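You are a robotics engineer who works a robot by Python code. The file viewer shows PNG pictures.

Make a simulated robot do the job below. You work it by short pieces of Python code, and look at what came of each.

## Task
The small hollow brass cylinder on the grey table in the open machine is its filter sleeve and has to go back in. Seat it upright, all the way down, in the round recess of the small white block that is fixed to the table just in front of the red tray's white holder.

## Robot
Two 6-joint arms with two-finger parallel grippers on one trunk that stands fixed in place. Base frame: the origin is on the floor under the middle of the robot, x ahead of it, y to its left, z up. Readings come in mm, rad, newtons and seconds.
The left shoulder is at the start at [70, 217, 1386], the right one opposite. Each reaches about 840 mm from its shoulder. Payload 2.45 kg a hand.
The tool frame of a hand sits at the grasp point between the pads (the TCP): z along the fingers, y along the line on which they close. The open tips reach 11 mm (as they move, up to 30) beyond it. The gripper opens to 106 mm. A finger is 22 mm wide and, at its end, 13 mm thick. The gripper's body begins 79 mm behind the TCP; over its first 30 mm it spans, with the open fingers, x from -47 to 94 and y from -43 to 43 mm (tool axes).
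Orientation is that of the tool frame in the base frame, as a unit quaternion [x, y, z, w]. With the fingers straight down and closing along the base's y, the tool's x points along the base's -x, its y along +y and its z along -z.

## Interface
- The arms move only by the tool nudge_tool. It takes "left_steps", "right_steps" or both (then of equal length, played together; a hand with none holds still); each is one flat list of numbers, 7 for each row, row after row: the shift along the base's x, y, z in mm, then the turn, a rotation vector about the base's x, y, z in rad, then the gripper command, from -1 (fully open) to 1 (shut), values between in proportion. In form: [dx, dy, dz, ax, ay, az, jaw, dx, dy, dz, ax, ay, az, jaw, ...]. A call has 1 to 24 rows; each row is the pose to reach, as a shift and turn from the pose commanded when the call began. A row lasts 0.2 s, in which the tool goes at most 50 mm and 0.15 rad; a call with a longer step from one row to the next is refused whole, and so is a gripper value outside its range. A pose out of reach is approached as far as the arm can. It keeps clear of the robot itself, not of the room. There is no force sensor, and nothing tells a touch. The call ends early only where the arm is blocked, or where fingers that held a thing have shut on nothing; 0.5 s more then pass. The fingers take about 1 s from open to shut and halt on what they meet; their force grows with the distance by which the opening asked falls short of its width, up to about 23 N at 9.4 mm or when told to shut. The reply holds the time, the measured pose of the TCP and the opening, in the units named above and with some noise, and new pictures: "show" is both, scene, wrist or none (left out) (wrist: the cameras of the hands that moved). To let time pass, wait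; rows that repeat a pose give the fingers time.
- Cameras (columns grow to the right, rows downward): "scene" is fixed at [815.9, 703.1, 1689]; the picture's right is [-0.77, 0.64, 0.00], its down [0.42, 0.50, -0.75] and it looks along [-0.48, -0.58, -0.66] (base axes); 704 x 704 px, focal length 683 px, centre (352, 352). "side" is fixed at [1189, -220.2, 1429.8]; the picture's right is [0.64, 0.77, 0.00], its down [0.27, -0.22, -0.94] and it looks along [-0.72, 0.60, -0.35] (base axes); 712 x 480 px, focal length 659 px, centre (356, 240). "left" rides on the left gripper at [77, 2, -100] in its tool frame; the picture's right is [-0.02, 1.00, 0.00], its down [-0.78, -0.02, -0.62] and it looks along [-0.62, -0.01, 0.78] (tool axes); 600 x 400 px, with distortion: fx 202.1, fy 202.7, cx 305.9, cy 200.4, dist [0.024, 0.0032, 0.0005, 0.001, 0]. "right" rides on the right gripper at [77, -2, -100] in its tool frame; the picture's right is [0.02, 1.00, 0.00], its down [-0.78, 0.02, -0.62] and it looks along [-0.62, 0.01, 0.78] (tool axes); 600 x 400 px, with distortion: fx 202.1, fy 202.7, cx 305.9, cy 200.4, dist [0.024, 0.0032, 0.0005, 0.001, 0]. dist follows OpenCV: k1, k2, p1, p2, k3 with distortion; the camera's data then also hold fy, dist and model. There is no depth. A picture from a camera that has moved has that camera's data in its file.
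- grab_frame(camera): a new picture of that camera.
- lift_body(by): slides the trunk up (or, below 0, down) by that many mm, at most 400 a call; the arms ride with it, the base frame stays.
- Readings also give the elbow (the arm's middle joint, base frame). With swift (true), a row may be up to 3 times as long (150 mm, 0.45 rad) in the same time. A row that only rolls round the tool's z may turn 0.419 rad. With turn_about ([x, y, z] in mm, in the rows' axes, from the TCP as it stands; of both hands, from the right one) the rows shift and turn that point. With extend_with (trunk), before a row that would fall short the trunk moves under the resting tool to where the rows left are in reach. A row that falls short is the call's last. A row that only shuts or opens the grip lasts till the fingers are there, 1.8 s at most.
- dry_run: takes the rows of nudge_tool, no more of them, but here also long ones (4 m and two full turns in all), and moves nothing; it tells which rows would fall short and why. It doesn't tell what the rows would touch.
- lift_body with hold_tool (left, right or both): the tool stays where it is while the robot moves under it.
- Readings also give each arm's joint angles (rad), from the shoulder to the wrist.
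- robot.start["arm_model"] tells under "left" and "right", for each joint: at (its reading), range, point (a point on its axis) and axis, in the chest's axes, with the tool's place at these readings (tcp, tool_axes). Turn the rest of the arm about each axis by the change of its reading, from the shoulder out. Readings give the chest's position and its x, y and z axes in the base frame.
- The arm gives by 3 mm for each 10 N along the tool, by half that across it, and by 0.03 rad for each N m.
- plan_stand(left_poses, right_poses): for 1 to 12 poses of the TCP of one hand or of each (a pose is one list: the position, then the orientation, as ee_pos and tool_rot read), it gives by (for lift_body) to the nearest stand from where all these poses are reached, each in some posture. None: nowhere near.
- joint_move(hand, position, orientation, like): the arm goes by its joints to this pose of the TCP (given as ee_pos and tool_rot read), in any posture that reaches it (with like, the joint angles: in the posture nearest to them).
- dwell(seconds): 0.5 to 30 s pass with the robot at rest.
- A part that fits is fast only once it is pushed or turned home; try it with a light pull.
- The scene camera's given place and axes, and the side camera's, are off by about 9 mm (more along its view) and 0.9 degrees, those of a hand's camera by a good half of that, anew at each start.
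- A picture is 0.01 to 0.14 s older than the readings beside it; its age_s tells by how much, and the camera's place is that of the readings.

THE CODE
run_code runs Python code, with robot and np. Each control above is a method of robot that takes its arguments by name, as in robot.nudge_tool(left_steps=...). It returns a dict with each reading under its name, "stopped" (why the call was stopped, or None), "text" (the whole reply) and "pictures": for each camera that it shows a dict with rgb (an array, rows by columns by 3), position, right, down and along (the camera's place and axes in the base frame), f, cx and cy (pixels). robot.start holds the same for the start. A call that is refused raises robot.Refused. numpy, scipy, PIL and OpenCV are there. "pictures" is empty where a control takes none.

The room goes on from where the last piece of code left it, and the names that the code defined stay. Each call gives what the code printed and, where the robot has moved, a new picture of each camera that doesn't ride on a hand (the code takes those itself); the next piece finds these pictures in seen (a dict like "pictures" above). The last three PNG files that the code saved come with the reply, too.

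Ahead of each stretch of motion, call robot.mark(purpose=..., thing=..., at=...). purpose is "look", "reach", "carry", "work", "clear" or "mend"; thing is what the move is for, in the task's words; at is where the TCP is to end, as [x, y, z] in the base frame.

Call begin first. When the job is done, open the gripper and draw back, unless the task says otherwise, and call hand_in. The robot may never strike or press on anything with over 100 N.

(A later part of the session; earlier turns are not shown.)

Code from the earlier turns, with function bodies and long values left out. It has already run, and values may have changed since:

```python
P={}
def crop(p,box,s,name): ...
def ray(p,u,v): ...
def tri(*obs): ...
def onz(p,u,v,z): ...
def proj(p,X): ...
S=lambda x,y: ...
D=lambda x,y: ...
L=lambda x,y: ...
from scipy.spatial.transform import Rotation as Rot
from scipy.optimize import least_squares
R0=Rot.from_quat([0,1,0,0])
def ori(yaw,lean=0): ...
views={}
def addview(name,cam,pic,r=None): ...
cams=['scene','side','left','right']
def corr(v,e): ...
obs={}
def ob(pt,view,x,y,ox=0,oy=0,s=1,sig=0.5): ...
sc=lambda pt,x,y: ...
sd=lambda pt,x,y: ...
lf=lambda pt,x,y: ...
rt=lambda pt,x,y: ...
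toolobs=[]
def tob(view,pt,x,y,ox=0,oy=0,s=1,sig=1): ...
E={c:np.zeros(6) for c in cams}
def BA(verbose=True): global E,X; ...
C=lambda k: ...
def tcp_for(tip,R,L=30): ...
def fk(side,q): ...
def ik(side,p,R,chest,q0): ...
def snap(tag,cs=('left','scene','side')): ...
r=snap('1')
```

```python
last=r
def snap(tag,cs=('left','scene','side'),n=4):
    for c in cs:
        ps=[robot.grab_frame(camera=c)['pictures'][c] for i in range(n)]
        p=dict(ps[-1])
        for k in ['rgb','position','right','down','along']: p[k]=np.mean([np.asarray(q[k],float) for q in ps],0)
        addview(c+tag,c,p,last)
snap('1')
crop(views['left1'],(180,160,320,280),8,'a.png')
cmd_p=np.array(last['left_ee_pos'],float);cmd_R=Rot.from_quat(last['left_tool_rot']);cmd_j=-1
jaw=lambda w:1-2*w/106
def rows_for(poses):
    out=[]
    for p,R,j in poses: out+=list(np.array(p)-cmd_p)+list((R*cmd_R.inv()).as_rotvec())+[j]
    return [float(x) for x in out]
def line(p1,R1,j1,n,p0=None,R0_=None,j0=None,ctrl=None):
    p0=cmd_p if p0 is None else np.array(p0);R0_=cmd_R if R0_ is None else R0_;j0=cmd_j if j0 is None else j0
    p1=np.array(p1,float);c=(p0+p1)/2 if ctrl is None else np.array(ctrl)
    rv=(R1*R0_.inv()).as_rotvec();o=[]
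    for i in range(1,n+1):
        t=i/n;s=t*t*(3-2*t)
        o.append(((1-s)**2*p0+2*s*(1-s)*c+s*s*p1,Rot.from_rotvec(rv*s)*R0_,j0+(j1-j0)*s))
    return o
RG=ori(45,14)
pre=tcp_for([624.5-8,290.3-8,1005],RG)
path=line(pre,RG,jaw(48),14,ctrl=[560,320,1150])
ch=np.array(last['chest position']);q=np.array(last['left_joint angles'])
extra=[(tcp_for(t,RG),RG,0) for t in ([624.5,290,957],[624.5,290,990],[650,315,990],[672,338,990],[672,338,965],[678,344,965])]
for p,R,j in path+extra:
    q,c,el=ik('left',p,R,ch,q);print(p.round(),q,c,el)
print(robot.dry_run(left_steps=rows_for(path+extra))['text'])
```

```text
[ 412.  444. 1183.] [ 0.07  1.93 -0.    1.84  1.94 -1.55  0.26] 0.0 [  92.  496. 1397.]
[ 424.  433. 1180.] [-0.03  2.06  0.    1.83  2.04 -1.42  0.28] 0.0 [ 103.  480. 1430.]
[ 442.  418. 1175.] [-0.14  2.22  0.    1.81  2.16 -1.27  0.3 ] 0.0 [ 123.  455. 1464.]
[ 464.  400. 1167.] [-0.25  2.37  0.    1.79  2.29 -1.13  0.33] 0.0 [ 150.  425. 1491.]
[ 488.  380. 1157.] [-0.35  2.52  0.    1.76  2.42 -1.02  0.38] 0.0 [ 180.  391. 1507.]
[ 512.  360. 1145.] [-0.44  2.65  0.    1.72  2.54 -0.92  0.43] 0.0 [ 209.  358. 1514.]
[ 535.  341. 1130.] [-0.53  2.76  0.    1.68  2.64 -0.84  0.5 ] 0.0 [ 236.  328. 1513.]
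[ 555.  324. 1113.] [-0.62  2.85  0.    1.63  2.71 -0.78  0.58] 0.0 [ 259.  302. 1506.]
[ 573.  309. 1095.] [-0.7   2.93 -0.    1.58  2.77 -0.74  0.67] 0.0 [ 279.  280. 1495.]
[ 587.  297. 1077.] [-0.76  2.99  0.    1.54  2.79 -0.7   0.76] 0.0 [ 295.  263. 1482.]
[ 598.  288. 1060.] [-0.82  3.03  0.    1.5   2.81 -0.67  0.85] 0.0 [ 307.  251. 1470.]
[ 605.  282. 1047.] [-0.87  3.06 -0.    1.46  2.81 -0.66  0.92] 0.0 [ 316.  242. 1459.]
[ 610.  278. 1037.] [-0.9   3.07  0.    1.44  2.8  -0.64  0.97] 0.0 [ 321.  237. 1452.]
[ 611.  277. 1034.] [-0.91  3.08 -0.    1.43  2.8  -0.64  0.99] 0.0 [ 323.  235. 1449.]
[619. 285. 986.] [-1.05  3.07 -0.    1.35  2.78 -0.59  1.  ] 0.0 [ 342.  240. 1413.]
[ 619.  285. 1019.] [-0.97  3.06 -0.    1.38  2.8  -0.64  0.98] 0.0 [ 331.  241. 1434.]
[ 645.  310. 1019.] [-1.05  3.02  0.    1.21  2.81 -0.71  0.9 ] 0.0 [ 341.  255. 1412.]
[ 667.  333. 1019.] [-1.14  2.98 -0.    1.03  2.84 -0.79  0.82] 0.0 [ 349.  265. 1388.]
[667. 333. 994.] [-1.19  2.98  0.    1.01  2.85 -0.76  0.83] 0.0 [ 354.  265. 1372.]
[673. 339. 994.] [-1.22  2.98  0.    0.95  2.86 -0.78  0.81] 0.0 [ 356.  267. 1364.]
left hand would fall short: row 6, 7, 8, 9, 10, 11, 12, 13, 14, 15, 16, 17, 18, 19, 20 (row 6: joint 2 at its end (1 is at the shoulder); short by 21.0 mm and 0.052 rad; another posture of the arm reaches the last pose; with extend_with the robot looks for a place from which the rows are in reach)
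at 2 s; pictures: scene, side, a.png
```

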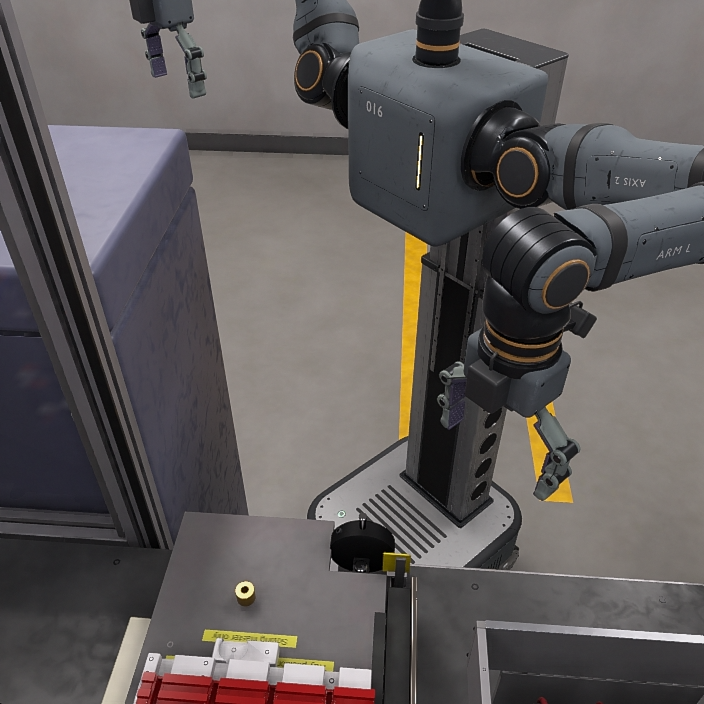

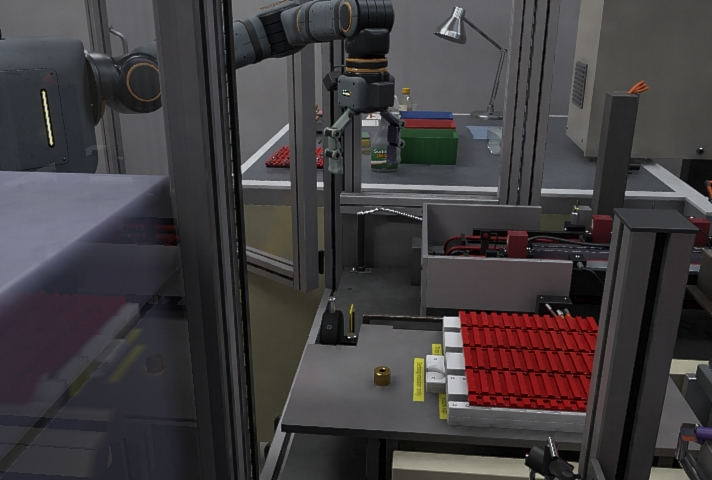

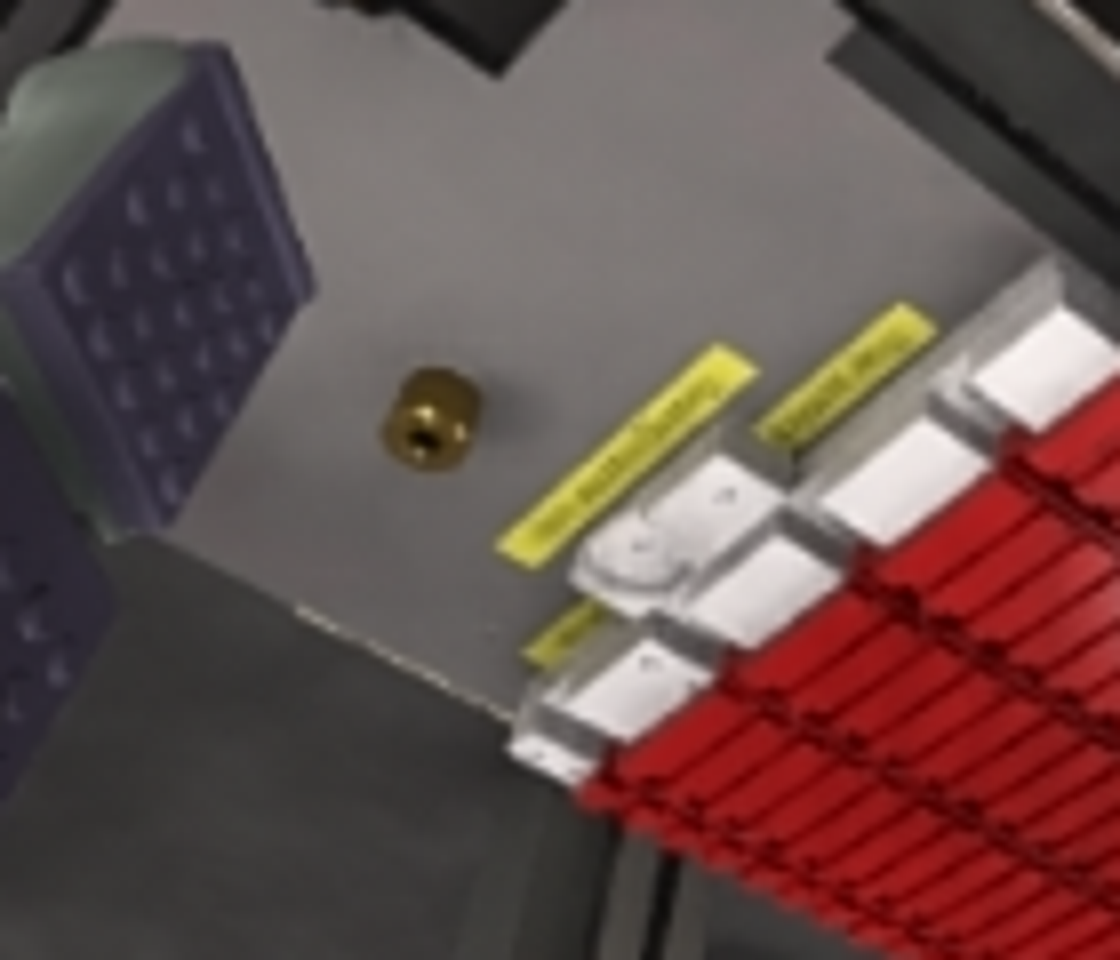

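```python
qd=np.array([0.89,0.16,0,1.01,-0.05,-1.72,0.66])
for lean in [12,14,16,18,20]:
    print('lean',lean);Rr=ori(45,lean)
    for t in ([616,282,1005],[624.5,290,1005],[624.5,290,990],[624.5,290,957],[650,315,990],[672,338,990],[672,338,965],[678,344,965],[672,338,1030]):
        print('  ',t,*ik('left',tcp_for(t,Rr),Rr,ch,qd))
```

```text
lean 12
   [616, 282, 1005] [ 0.75  0.07 -0.    1.4  -0.09 -2.    0.69] 0.0 [ 294.  240. 1094.]
   [624.5, 290, 1005] [ 0.78  0.09  0.    1.35 -0.08 -1.97  0.69] 0.0 [ 299.  245. 1100.]
   [624.5, 290, 990] [ 0.75  0.09  0.    1.34 -0.08 -1.94  0.69] 0.0 [ 295.  245. 1095.]
   [624.5, 290, 957] [ 0.71  0.09 -0.    1.31 -0.08 -1.87  0.71] 0.0 [ 285.  244. 1084.]
   [650, 315, 990] [ 0.85  0.14  0.    1.17 -0.04 -1.86  0.67] 0.0 [ 311.  258. 1118.]
   [672, 338, 990] [ 0.95  0.17  0.    0.98 -0.03 -1.77  0.65] 0.0 [ 326.  268. 1144.]
   [672, 338, 965] [ 0.92  0.17  0.    0.95 -0.03 -1.72  0.65] 0.0 [ 322.  267. 1136.]
   [678, 344, 965] [ 0.95  0.17 -0.    0.89 -0.03 -1.69  0.65] 0.0 [ 326.  269. 1145.]
   [672, 338, 1030] [ 1.01  0.17 -0.    1.   -0.04 -1.85  0.64] 0.0 [ 334.  268. 1159.]
lean 14
   [616, 282, 1005] [ 0.73  0.06  0.    1.44 -0.13 -1.98  0.69] 0.0 [ 290.  235. 1089.]
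   [624.5, 290, 1005] [ 0.76  0.08 -0.    1.39 -0.11 -1.96  0.68] 0.0 [ 295.  241. 1095.]
   [624.5, 290, 990] [ 0.73  0.08  0.    1.38 -0.11 -1.93  0.69] 0.0 [ 290.  241. 1089.]
   [624.5, 290, 957] [ 0.68  0.08  0.    1.35 -0.11 -1.85  0.7 ] 0.0 [ 281.  240. 1079.]
   [650, 315, 990] [ 0.82  0.13 -0.    1.21 -0.07 -1.85  0.67] 0.0 [ 307.  255. 1111.]
   [672, 338, 990] [ 0.92  0.16 -0.    1.03 -0.05 -1.77  0.65] 0.0 [ 321.  265. 1135.]
   [672, 338, 965] [ 0.89  0.16 -0.    1.01 -0.05 -1.71  0.66] 0.0 [ 317.  265. 1128.]
   [678, 344, 965] [ 0.92  0.17  0.    0.95 -0.05 -1.68  0.65] 0.0 [ 321.  267. 1136.]
   [672, 338, 1030] [ 0.98  0.16  0.    1.06 -0.06 -1.85  0.64] 0.0 [ 330.  266. 1151.]
lean 16
   [616, 282, 1005] [ 0.71  0.05  0.    1.47 -0.17 -1.97  0.68] 0.0 [ 286.  231. 1084.]
   [624.5, 290, 1005] [ 0.73  0.06  0.    1.42 -0.15 -1.94  0.68] 0.0 [ 291.  237. 1090.]
   [624.5, 290, 990] [ 0.71  0.06 -0.    1.41 -0.15 -1.91  0.68] 0.0 [ 286.  237. 1084.]
   [624.5, 290, 957] [ 0.66  0.06 -0.    1.38 -0.14 -1.83  0.7 ] 0.0 [ 276.  236. 1074.]
   [650, 315, 990] [ 0.8   0.12 -0.    1.25 -0.1  -1.84  0.67] 0.0 [ 302.  252. 1105.]
   [672, 338, 990] [ 0.89  0.15 -0.    1.08 -0.08 -1.76  0.65] 0.0 [ 317.  263. 1128.]
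   [672, 338, 965] [ 0.86  0.15  0.    1.06 -0.08 -1.7   0.66] 0.0 [ 312.  262. 1120.]
   [678, 344, 965] [ 0.88  0.16 -0.    1.   -0.07 -1.68  0.66] 0.0 [ 316.  265. 1127.]
   [672, 338, 1030] [ 0.95  0.15 -0.    1.1  -0.08 -1.84  0.64] 0.0 [ 326.  264. 1143.]
lean 18
   [616, 282, 1005] [ 0.68  0.03 -0.    1.5  -0.21 -1.95  0.67] 0.0 [ 281.  227. 1079.]
   [624.5, 290, 1005] [ 0.71  0.05  0.    1.45 -0.19 -1.93  0.67] 0.0 [ 286.  233. 1084.]
   [624.5, 290, 990] [ 0.69  0.05 -0.    1.44 -0.18 -1.89  0.68] 0.0 [ 281.  233. 1079.]
   [624.5, 290, 957] [ 0.64  0.05 -0.    1.41 -0.18 -1.82  0.7 ] 0.0 [ 271.  232. 1069.]
   [650, 315, 990] [ 0.77  0.1  -0.    1.29 -0.13 -1.82  0.67] 0.0 [ 298.  249. 1099.]
   [672, 338, 990] [ 0.86  0.14 -0.    1.13 -0.1  -1.75  0.66] 0.0 [ 312.  260. 1120.]
   [672, 338, 965] [ 0.83  0.14  0.    1.1  -0.1  -1.69  0.67] 0.0 [ 307.  260. 1113.]
   [678, 344, 965] [ 0.85  0.15 -0.    1.05 -0.1  -1.67  0.66] 0.0 [ 312.  262. 1120.]
   [672, 338, 1030] [ 0.92  0.15  0.    1.15 -0.11 -1.83  0.64] 0.0 [ 322.  261. 1135.]
lean 20
   [616, 282, 1005] [ 0.66  0.01 -0.    1.53 -0.25 -1.93  0.66] 0.0 [ 277.  222. 1074.]
   [624.5, 290, 1005] [ 0.69  0.04  0.    1.48 -0.22 -1.91  0.66] 0.0 [ 282.  228. 1079.]
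   [624.5, 290, 990] [ 0.66  0.04 -0.    1.47 -0.22 -1.87  0.67] 0.0 [ 277.  228. 1074.]
   [624.5, 290, 957] [ 0.61  0.03  0.    1.44 -0.22 -1.8   0.69] 0.0 [ 266.  228. 1065.]
   [650, 315, 990] [ 0.75  0.09  0.    1.32 -0.17 -1.81  0.67] 0.0 [ 293.  245. 1093.]
   [672, 338, 990] [ 0.83  0.14 -0.    1.17 -0.13 -1.73  0.66] 0.0 [ 308.  258. 1114.]
   [672, 338, 965] [ 0.8   0.13  0.    1.14 -0.13 -1.68  0.67] 0.0 [ 302.  257. 1106.]
   [678, 344, 965] [ 0.82  0.14 -0.    1.1  -0.12 -1.66  0.67] 0.0 [ 307.  260. 1112.]
   [672, 338, 1030] [ 0.89  0.14 -0.    1.19 -0.14 -1.82  0.64] 0.0 [ 318.  258. 1128.]
at 2 s; pictures: none, as the robot has not moved
```

```python
pre=tcp_for([623,289,1005],RG)
q1=ik('left',pre,RG,ch,qd)[0];q0=np.array(last['left_joint angles']);print(q1)
for s in np.linspace(0,1,21):
    pts,T=fk('left',q0+(q1-q0)*s);pts=pts+ch
    print(round(s,2),'tip',(pts[-1]+T.apply([0,0,11])).round(),'f',(pts[-1]+T.apply([0,66,11])).round(),(pts[-1]+T.apply([0,-66,11])).round(),'el',pts[3].round(),T.apply([0,0,1]).round(2))
print('post top',tri((C('side0'),655,218),(C('left0'),250,345)))
for u,v in [(424,257),(570,261),(424,204),(540,206)]: print(onz(C('side0'),u,v,1025).round())
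crop(views['left1'],(0,0,600,400),2,'a.png')
```

```text
[ 0.75  0.08  0.    1.39 -0.12 -1.96  0.68]
0.0 tip [ 406.  447. 1175.] f [ 406.  513. 1175.] [ 406.  381. 1175.] el [  88.  505. 1372.] [ 0. -0. -1.]
0.05 tip [ 417.  461. 1167.] f [ 415.  527. 1167.] [ 420.  395. 1166.] el [  90.  510. 1347.] [ 0.05  0.01 -1.  ]
0.1 tip [ 428.  473. 1158.] f [ 423.  539. 1158.] [ 434.  408. 1157.] el [  93.  514. 1323.] [ 0.09  0.02 -1.  ]
0.15 tip [ 440.  484. 1147.] f [ 432.  549. 1148.] [ 448.  418. 1147.] el [  99.  515. 1298.] [ 0.13  0.03 -0.99]
0.2 tip [ 451.  493. 1136.] f [ 440.  558. 1137.] [ 463.  428. 1136.] el [ 105.  514. 1274.] [ 0.16  0.04 -0.99]
0.25 tip [ 463.  499. 1125.] f [ 448.  564. 1125.] [ 477.  435. 1124.] el [ 113.  511. 1250.] [ 0.18  0.05 -0.98]
0.3 tip [ 475.  503. 1112.] f [ 457.  567. 1113.] [ 492.  440. 1112.] el [ 123.  505. 1227.] [ 0.21  0.06 -0.98]
0.35 tip [ 486.  505. 1100.] f [ 466.  567. 1099.] [ 507.  442. 1100.] el [ 133.  497. 1205.] [ 0.22  0.07 -0.97]
0.4 tip [ 498.  504. 1087.] f [ 475.  565. 1086.] [ 522.  442. 1088.] el [ 145.  487. 1185.] [ 0.24  0.08 -0.97]
0.45 tip [ 510.  500. 1075.] f [ 484.  560. 1073.] [ 537.  440. 1076.] el [ 158.  475. 1166.] [ 0.24  0.08 -0.97]
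0.5 tip [ 522.  493. 1062.] f [ 493.  552. 1060.] [ 552.  434. 1064.] el [ 171.  461. 1149.] [ 0.25  0.09 -0.96]
0.55 tip [ 534.  484. 1051.] f [ 502.  542. 1049.] [ 566.  426. 1053.] el [ 185.  445. 1134.] [ 0.25  0.1  -0.96]
0.6 tip [ 546.  472. 1040.] f [ 512.  528. 1038.] [ 581.  415. 1043.] el [ 199.  427. 1121.] [ 0.25  0.1  -0.96]
0.65 tip [ 558.  457. 1031.] f [ 521.  511. 1028.] [ 595.  402. 1034.] el [ 213.  408. 1109.] [ 0.24  0.11 -0.96]
0.7 tip [ 569.  439. 1024.] f [ 531.  492. 1021.] [ 608.  386. 1026.] el [ 227.  387. 1101.] [ 0.23  0.12 -0.97]
0.75 tip [ 580.  419. 1018.] f [ 540.  471. 1015.] [ 621.  367. 1020.] el [ 240.  365. 1094.] [ 0.22  0.12 -0.97]
0.8 tip [ 590.  396. 1014.] f [ 548.  447. 1012.] [ 632.  346. 1016.] el [ 253.  342. 1089.] [ 0.21  0.13 -0.97]
0.85 tip [ 599.  372. 1012.] f [ 556.  422. 1010.] [ 643.  322. 1014.] el [ 265.  318. 1087.] [ 0.2   0.14 -0.97]
0.9 tip [ 608.  346. 1013.] f [ 563.  394. 1012.] [ 652.  297. 1014.] el [ 276.  293. 1087.] [ 0.19  0.15 -0.97]
0.95 tip [ 614.  318. 1016.] f [ 569.  365. 1016.] [ 660.  270. 1017.] el [ 286.  267. 1090.] [ 0.18  0.16 -0.97]
1.0 tip [ 620.  289. 1022.] f [ 573.  335. 1023.] [ 667.  242. 1022.] el [ 294.  241. 1094.] [ 0.17  0.18 -0.97]
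post top (array([ 923.7,  315.7, 1224.3]), [27.4, 27.4])
[ 480.  510. 1025.]
[ 643.  681. 1025.]
[ 270.  721. 1025.]
[ 431.  895. 1025.]
at 2 s; pictures: a.png
```

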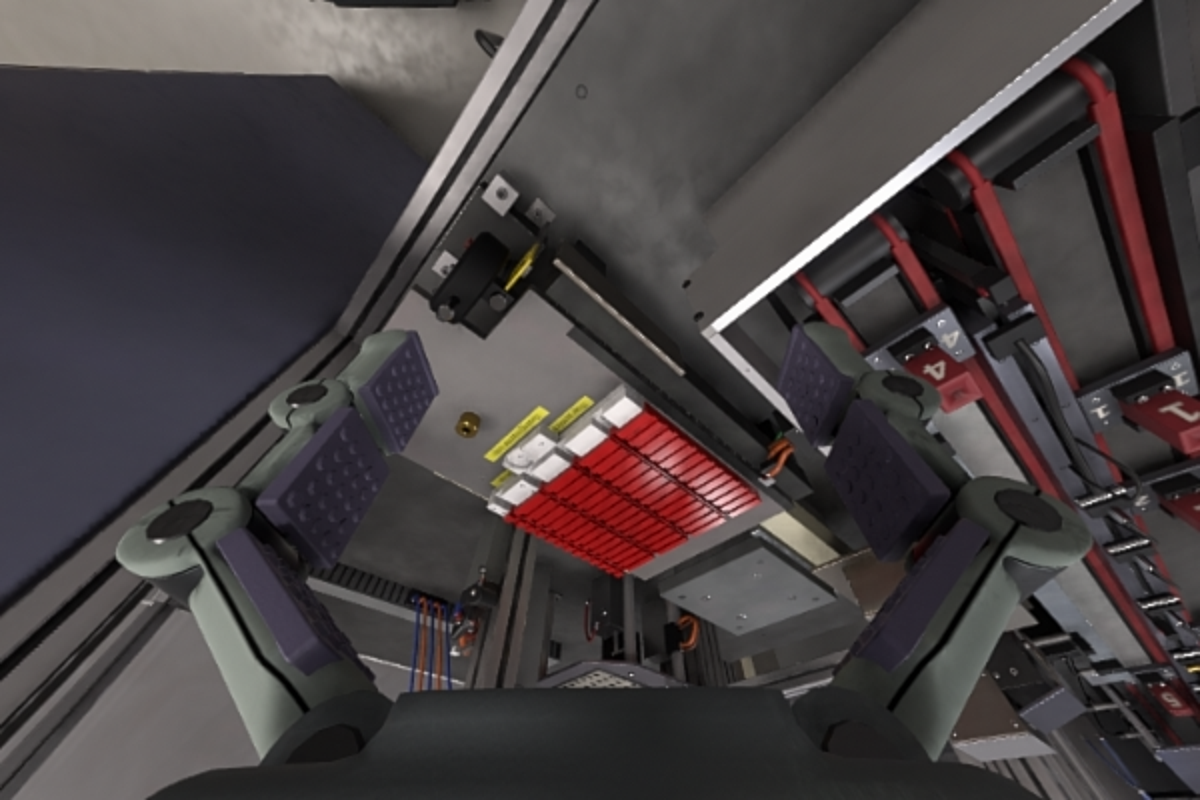

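```python
def clear(q1):
    m=1e9;zmin=1e9
    for s in np.linspace(0,1,41):
        pts,T=fk('left',q0+(q1-q0)*s);pts=pts+ch
        for y in (-70,70):
            f=pts[-1]+T.apply([0,y,11]);zmin=min(zmin,f[2])
            out=((f[0]-480)-(f[1]-510))/1.414
            m=min(m,np.hypot(max(out,0),max(f[2]-1025,0)))
    return round(m),round(zmin)
for p,yaw,lean in [([575,400,1090],35,14),([560,420,1110],30,14),([590,360,1070],40,14),([590,360,1080],40,20),([600,330,1060],45,18),([600,340,1065],45,16)]:
    q1,c,el=ik('left',np.array(p),ori(yaw,lean),ch,np.array([.7,.5,0,1.4,.4,-1.9,.6]));print(p,yaw,lean,q1,c,el,clear(q1))
```

```text
[575, 400, 1090] 35 14 [ 0.73  0.47 -0.    1.54  0.3  -2.06  0.51] 0.0 [ 269.  352. 1112.] (59, 1079)
[560, 420, 1110] 30 14 [ 0.73  0.57  0.    1.58  0.44 -2.09  0.45] 0.0 [ 258.  379. 1123.] (77, 1100)
[590, 360, 1070] 40 14 [ 0.73  0.32  0.    1.51  0.13 -2.05  0.58] 0.0 [ 281.  311. 1100.] (40, 1054)
[590, 360, 1080] 40 20 [ 0.69  0.31 -0.    1.61  0.07 -2.02  0.57] 0.0 [ 274.  307. 1090.] (50, 1064)
[600, 330, 1060] 45 18 [ 0.71  0.19  0.    1.54 -0.05 -2.01  0.65] 0.0 [ 283.  275. 1088.] (34, 1043)
[600, 340, 1065] 45 16 [ 0.74  0.23 -0.    1.5   0.   -2.03  0.65] 0.0 [ 287.  286. 1096.] (36, 1048)
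at 2 s; pictures: none, as the robot has not moved
```

```python
pre=tcp_for([623,289,1000],RG)
for p,yaw,lean in [([520,470,1100],22,14),([530,460,1090],25,14),([540,450,1080],28,16),([550,440,1075],30,16),([560,430,1065],30,14)]:
    q1,c,el=ik('left',np.array(p),ori(yaw,lean),ch,np.array([.5,.9,0,1.6,.8,-1.9,.5]));print(p,yaw,lean,q1,c,el,clear(q1))
    q=q1;o=[]
    for pp,R,j in line(pre,RG,0,10,p0=p,R0_=ori(yaw,lean)):
        q=ik('left',pp,R,ch,q)[0];o.append(q[5])
    print('    ',np.array(o))
```

```text
[520, 470, 1100] 22 14 [ 0.54  0.88  0.    1.65  0.81 -1.94  0.4 ] 0.0 [ 193.  448. 1144.] (61, 1086)
     [-1.96 -1.98 -2.02 -2.04 -2.05 -2.03 -2.01 -1.98 -1.96 -1.95]
[530, 460, 1090] 25 14 [ 0.57  0.8   0.    1.63  0.71 -1.96  0.43] 0.0 [ 206.  432. 1132.] (55, 1080)
     [-1.97 -1.99 -2.02 -2.03 -2.04 -2.02 -2.   -1.98 -1.96 -1.95]
[540, 450, 1080] 28 16 [ 0.55  0.74 -0.    1.65  0.62 -1.94  0.48] 0.0 [ 211.  419. 1120.] (46, 1067)
     [-1.95 -1.97 -1.99 -2.01 -2.01 -2.01 -1.99 -1.97 -1.96 -1.95]
[550, 440, 1075] 30 16 [ 0.58  0.67 -0.    1.63  0.54 -1.96  0.49] 0.0 [ 223.  403. 1113.] (45, 1063)
     [-1.96 -1.98 -1.99 -2.01 -2.01 -2.   -1.99 -1.97 -1.96 -1.95]
[560, 430, 1065] 30 14 [ 0.62  0.6  -0.    1.56  0.47 -1.97  0.45] 0.0 [ 238.  386. 1109.] (38, 1052)
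     [-1.98 -1.99 -2.   -2.   -2.   -1.99 -1.98 -1.97 -1.96 -1.95]
at 2 s; pictures: none, as the robot has not moved
```

```python
p=[552,438,1070];Rv=ori(30,18)
q1,c,el=ik('left',np.array(p),Rv,ch,np.array([.5,.9,0,1.6,.8,-1.9,.5]));print(q1,clear(q1))
robot.mark(purpose='reach',thing='brass filter sleeve',at=p)
last=robot.joint_move(hand='left',position=p,orientation=[float(x) for x in Rv.as_quat()],like=[float(x) for x in q1]);print(last['text'])
cmd_p=np.array(p,float);cmd_R=Rv
snap('2')
crop(views['left2'],(0,0,600,400),2,'a.png')
crop(views['left2'],(180,120,340,250),7,'b.png')
path=line(pre,RG,jaw(48),8,ctrl=[590,350,1035])
q=np.array(last['left_joint angles']);ch=np.array(last['chest position'])
for pp,R,j in path: q=ik('left',pp,R,ch,q)[0];print(q)
print(robot.dry_run(left_steps=rows_for(path+extra))['text'])
```

```text
[ 0.55  0.67 -0.    1.65  0.53 -1.92  0.5 ] (41, 1057)
clock: 5.3
left_ee_pos: [551.3, 438.9, 1070.0]
left_tool_rot: [-0.254, 0.955, 0.039, 0.151]
left_width: 105.9
left_joint angles: [0.543, 0.689, 0.0, 1.669, 0.545, -1.916, 0.51]
left_elbow: [214.9, 407.7, 1109.8]
right_ee_pos: [307.0, -302.3, 1319.5]
right_tool_rot: [0.0, 1.0, 0.0, -0.001]
right_width: 106.2
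right_joint angles: [0.442, 2.531, 0.0, 2.136, 2.595, -1.532, 0.312]
right_elbow: [-7.3, -389.2, 1523.0]
trunk travel left (down, up): [-764.0, 176.0]
chest position: [2.9, 0.8, 1289.4]
chest axes: [[1.0, 0.0, -0.0021], [0.0, 1.0, -0.0003], [0.0021, 0.0003, 1.0]]
[ 0.56  0.64 -0.    1.65  0.49 -1.93  0.51]
[ 0.58  0.55 -0.    1.64  0.39 -1.95  0.52]
[ 0.61  0.43  0.    1.61  0.26 -1.97  0.53]
[ 0.64  0.32 -0.    1.56  0.13 -1.98  0.56]
[ 0.68  0.22  0.    1.51  0.03 -1.97  0.6 ]
[ 0.71  0.14 -0.    1.45 -0.05 -1.96  0.64]
[ 0.73  0.09  0.    1.41 -0.1  -1.96  0.67]
[ 0.74  0.08 -0.    1.39 -0.11 -1.95  0.69]
every row is in reach
at 5 s; pictures: scene, side, a.png, b.png
```

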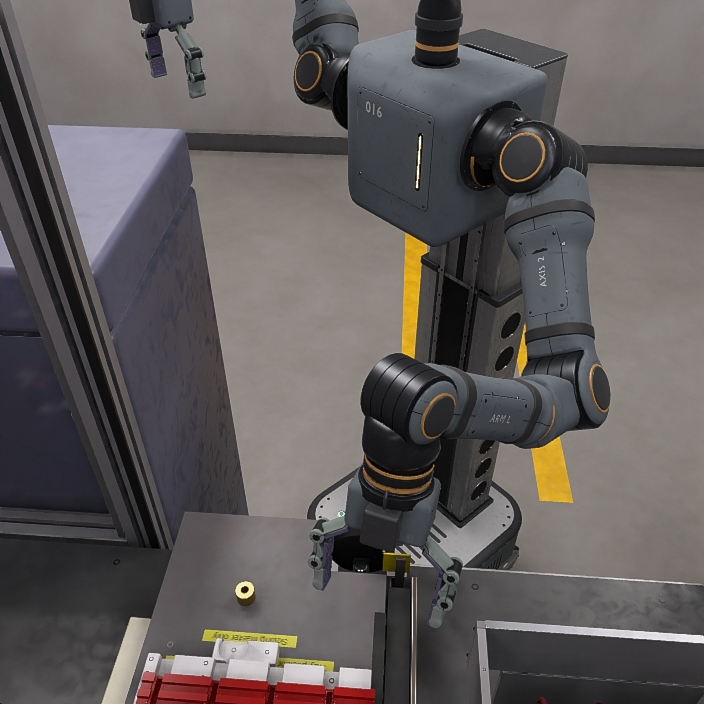

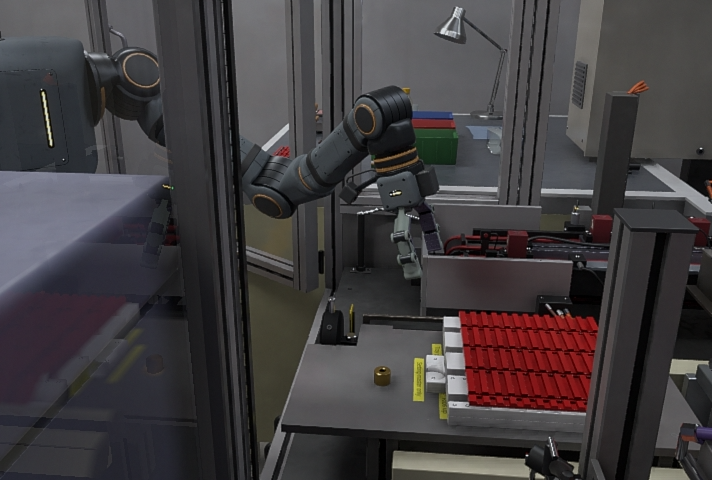

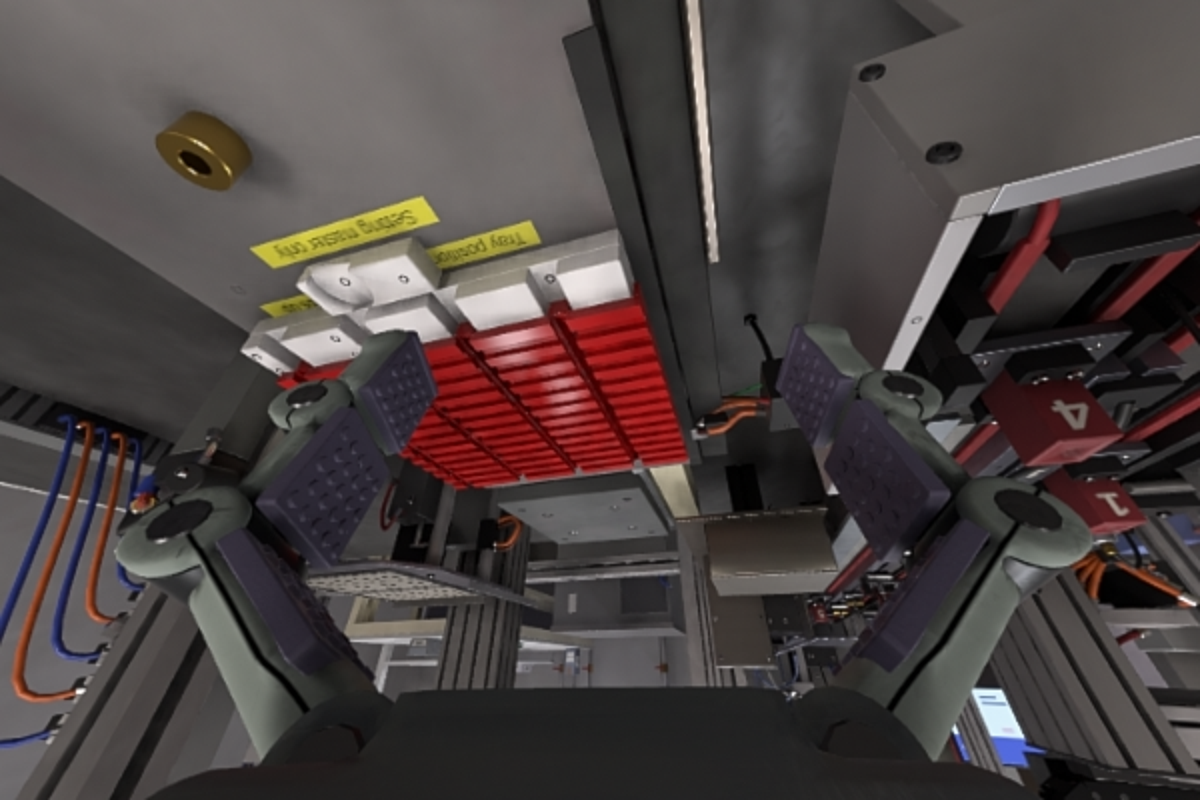

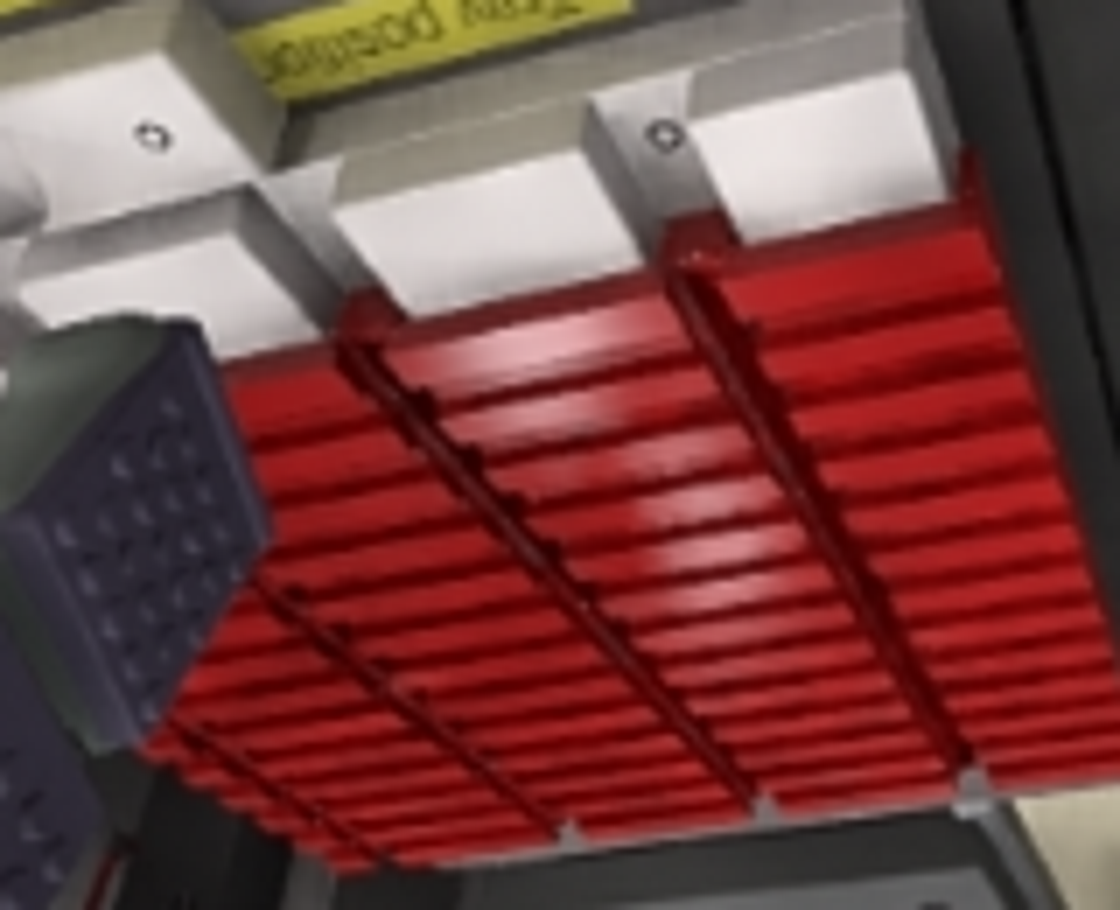

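```python
def go(path,**k):
    global last,cmd_p,cmd_R,cmd_j
    last=robot.nudge_tool(left_steps=rows_for(path),**k)
    cmd_p,cmd_R,cmd_j=np.array(path[-1][0],float),path[-1][1],path[-1][2]
    print('stopped',last['stopped'],'cmd',cmd_p.round(1),'at',last['left_ee_pos'],'w',last['left_width'],'rot err',(Rot.from_quat(last['left_tool_rot'])*cmd_R.inv()).as_rotvec().round(3),last['left_joint angles'],'chest',last['chest position'],'right',last['right_ee_pos'])
    if last['stopped'] or 'reach' in last['text']: print(last['text'])
robot.mark(purpose='reach',thing='brass filter sleeve',at=[float(x) for x in pre])
go(line(pre,RG,jaw(46),8,ctrl=[590,350,1035]))
snap('3')
crop(views['left2'],(70,45,290,195),6,'a.png')
crop(views['left3'],(0,0,600,400),2,'b.png')
crop(views['left3'],(215,90,395,250),7,'c.png')
```

```text
stopped None cmd [ 617.9  283.9 1029.1] at [617.0, 284.7, 1029.4] w 46.0 rot err [ 0.001  0.006 -0.004] [0.74, 0.079, 0.0, 1.403, -0.113, -1.963, 0.682] chest [2.9, 0.1, 1291.6] right [307.3, -303.4, 1319.4]
at 8 s; pictures: scene, side, a.png, b.png, c.png
```

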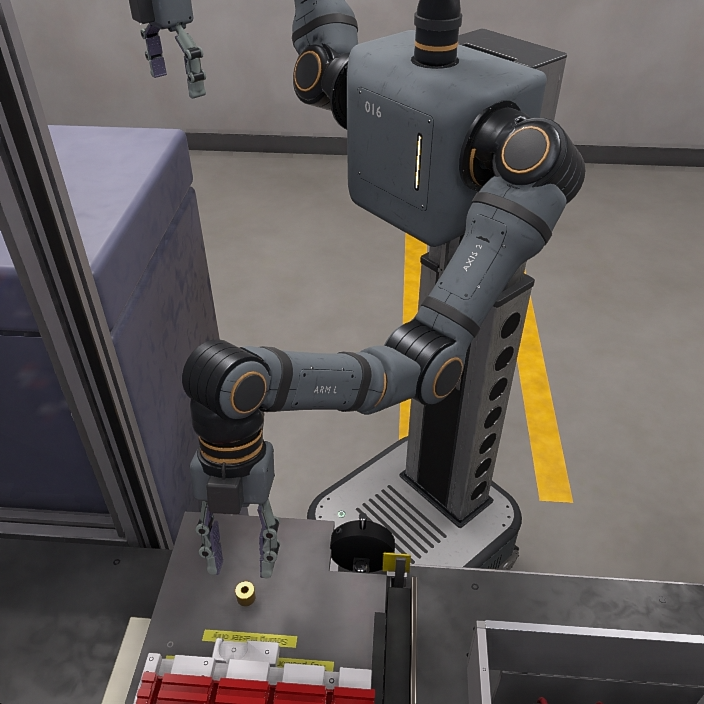

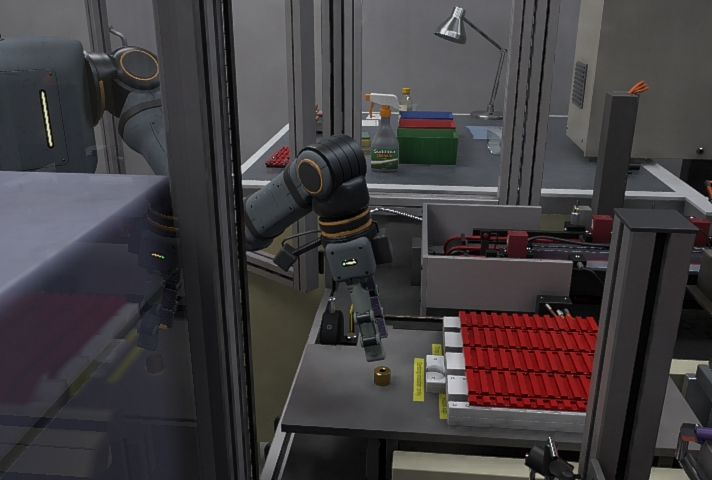

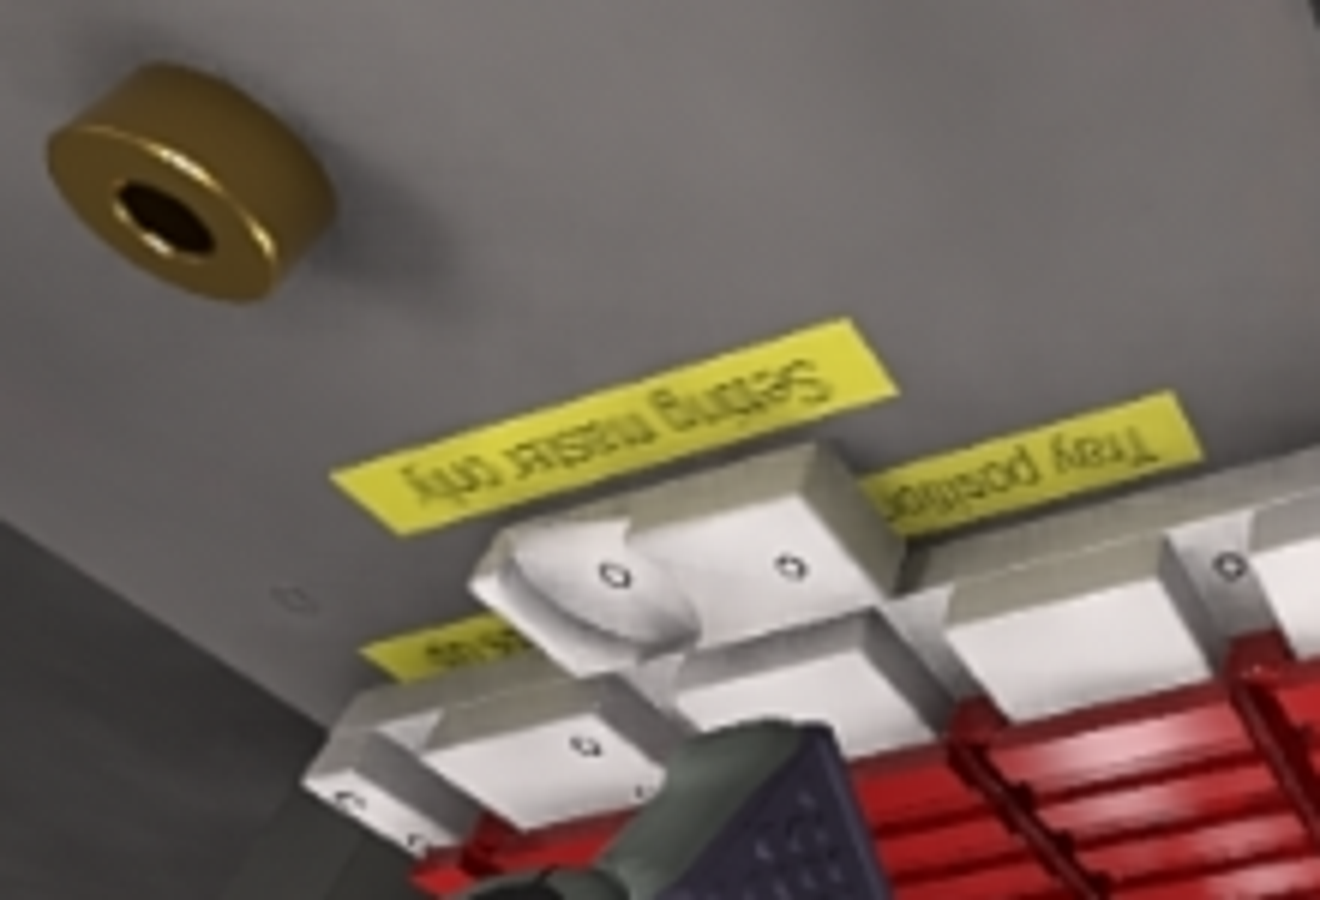

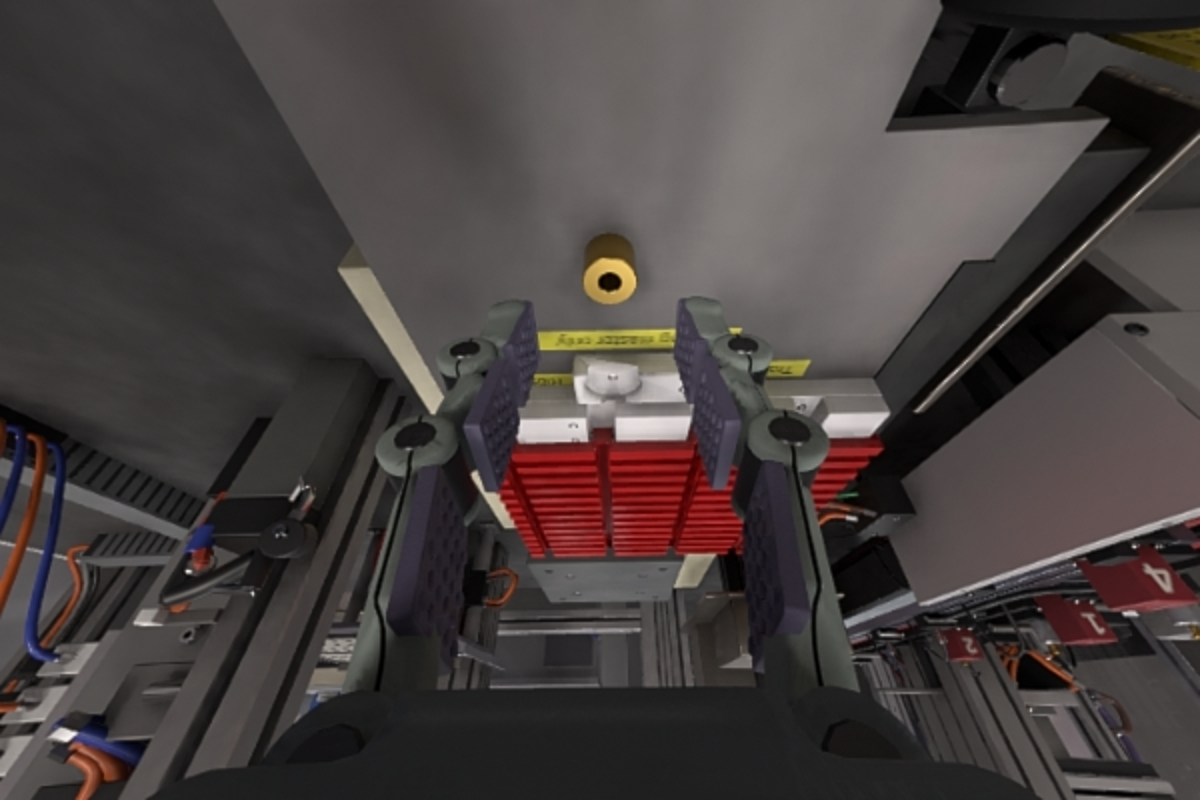

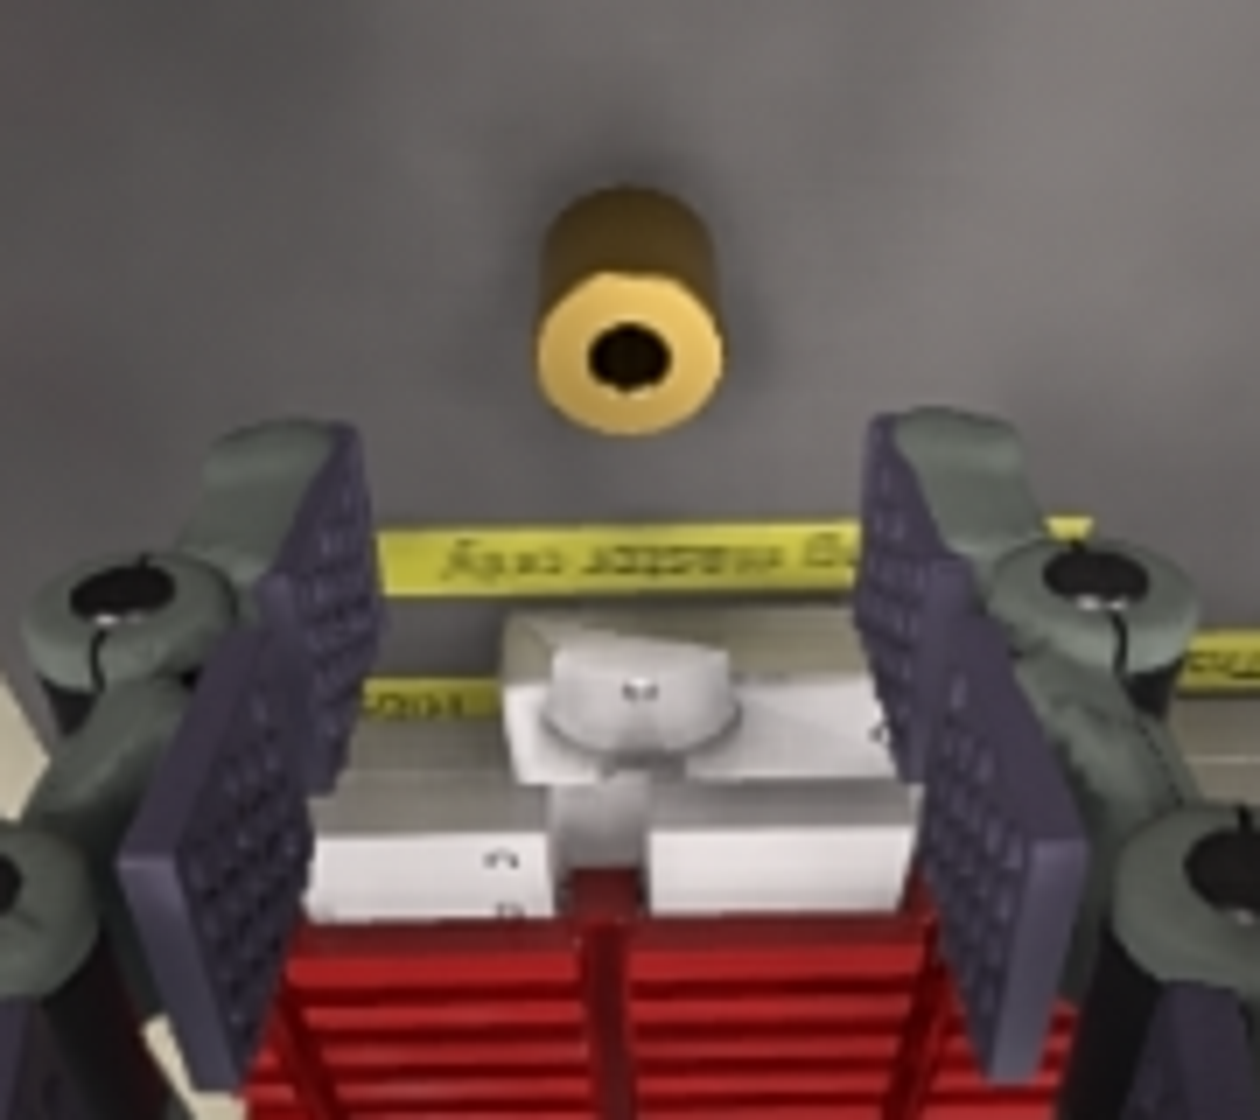

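```python
a=lambda pt,x,y:ob(pt,'left1',x,y,180,160,8)
a('sl',425,438);a('l1',495,546);a('l2',720,343);a('l3',761,371);a('l4',532,572);a('bFL',720,453);a('bFR',570,578);a('scr',727,494);a('rec',640,545);a('hs',651,662)
a=lambda pt,x,y:ob(pt,'left2',x,y,70,45,6)
a('sl',163,217);a('l1',329,474);a('l2',849,317);a('l3',901,393);a('l4',401,537);a('bFL',798,494);a('bFR',468,583);a('bBR',578,677);a('scr',791,567);a('rec',616,575);a('hs',586,746);a('bBL',884,601);a('hs2',1230,566);a('m2',1172,390);a('m3',1206,458);a('h2L',859,649);a('h1L',598,708)
a=lambda pt,x,y:ob(pt,'left3',x,y,215,90,7)
a('sl',629,358);a('l2',1094,517);a('bFR',503,685);a('bBR',519,783);a('rec',641,690);a('hs',502,860);a('h2L',915,823);a('h2R',650,828);a('h1L',547,832)
ob('m2','left3',811,360,s=2,sig=.8)
sc('h2L',553,716);sc('h2R',282,695);sc('h1L',165,683);sc('bBL',603,727)
sd('h2L',637,158);sd('h2R',645,272);sd('h1L',648,318)
BA()
crop(views['scene3'],(185,515,305,635),9,'a.png')
crop(views['side3'],(335,300,435,400),10,'b.png')
```

```text
res l4 left0 [ 0.8 -0.2]
  res h1L left2 [-0.7  0.7]
  res h1L scene0 [0.9 0.5]
  tool scene0 [-11. -53.  11.] [0.9 0.1]
  tool scene0 [ 11. -53.  11.] [ 1.2 -0.5]
  tool scene0 [-11.  53.  11.] [-1.4 -0.5]
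  tool side0 [11. 53. 11.] [-0.1 -0.4]
  tool side0 [-11.  53.  11.] [-0.5  0.4]
  tool left0 [ 11. -53.  11.] [ 1.1 -0.8]
  tool left0 [-11. -53.  11.] [ 0.8 -0.8]
  tool left0 [11. 53. 11.] [-2.7  1.3]
  tool left0 [-11.  53.  11.] [-0.8  0.8]
scene [  3.6 -12.3   8.6   4.5   3.7   0.8] [3.7 3.4 2.7 5.1 4.9 2.8]
side [  5.7   4.1   2.9   4.   -0.6 -12. ] [4.3 4.6 3.1 4.6 4.5 3.5]
left [ -1.1   2.2  13.2 -10.   12.6  -3.8] [0.5 0.5 0.7 1.2 1.8 1.7]
right [ 0.3 -1.   1.1  1.2 -0.9 -3.5] [3.2 2.9 4.2 4.6 3.8 4.6]
sl [628.  294.6 964.5] [0.6 0.6 0.8]
bFL [634.8 370.4 963. ] [0.6 0.7 0.8]
bFR [683.3 322.4 962.7] [0.6 0.7 0.8]
bBR [699.3 339.4 963.6] [0.6 0.7 0.8]
scr [650.2 371.1 964. ] [0.6 0.7 0.8]
rec [675.  342.8 957.1] [0.6 0.7 0.8]
l1 [685.8 296.8 946.7] [0.7 0.7 0.9]
l2 [610.2 371.5 947.3] [0.5 0.7 0.7]
l3 [619.6 380.9 947.3] [0.6 0.7 0.8]
l4 [695.4 306.3 947.3] [0.7 0.7 0.9]
hs [707.9 343.  972.7] [0.6 0.7 0.8]
tc [622.9 139.8 945.4] [1.6 1.3 1.8]
bBL [650.4 387.1 963.6] [0.7 0.7 1. ]
m2 [596.5 419.8 948.1] [0.8 0.8 1.2]
h2L [656.4 385.  971.6] [0.6 0.7 0.7]
h1L [698.3 343.9 971.3] [0.6 0.7 0.8]
h2R [686.3 355.7 971.3] [0.6 0.7 0.8]
at 8 s; pictures: a.png, b.png
```

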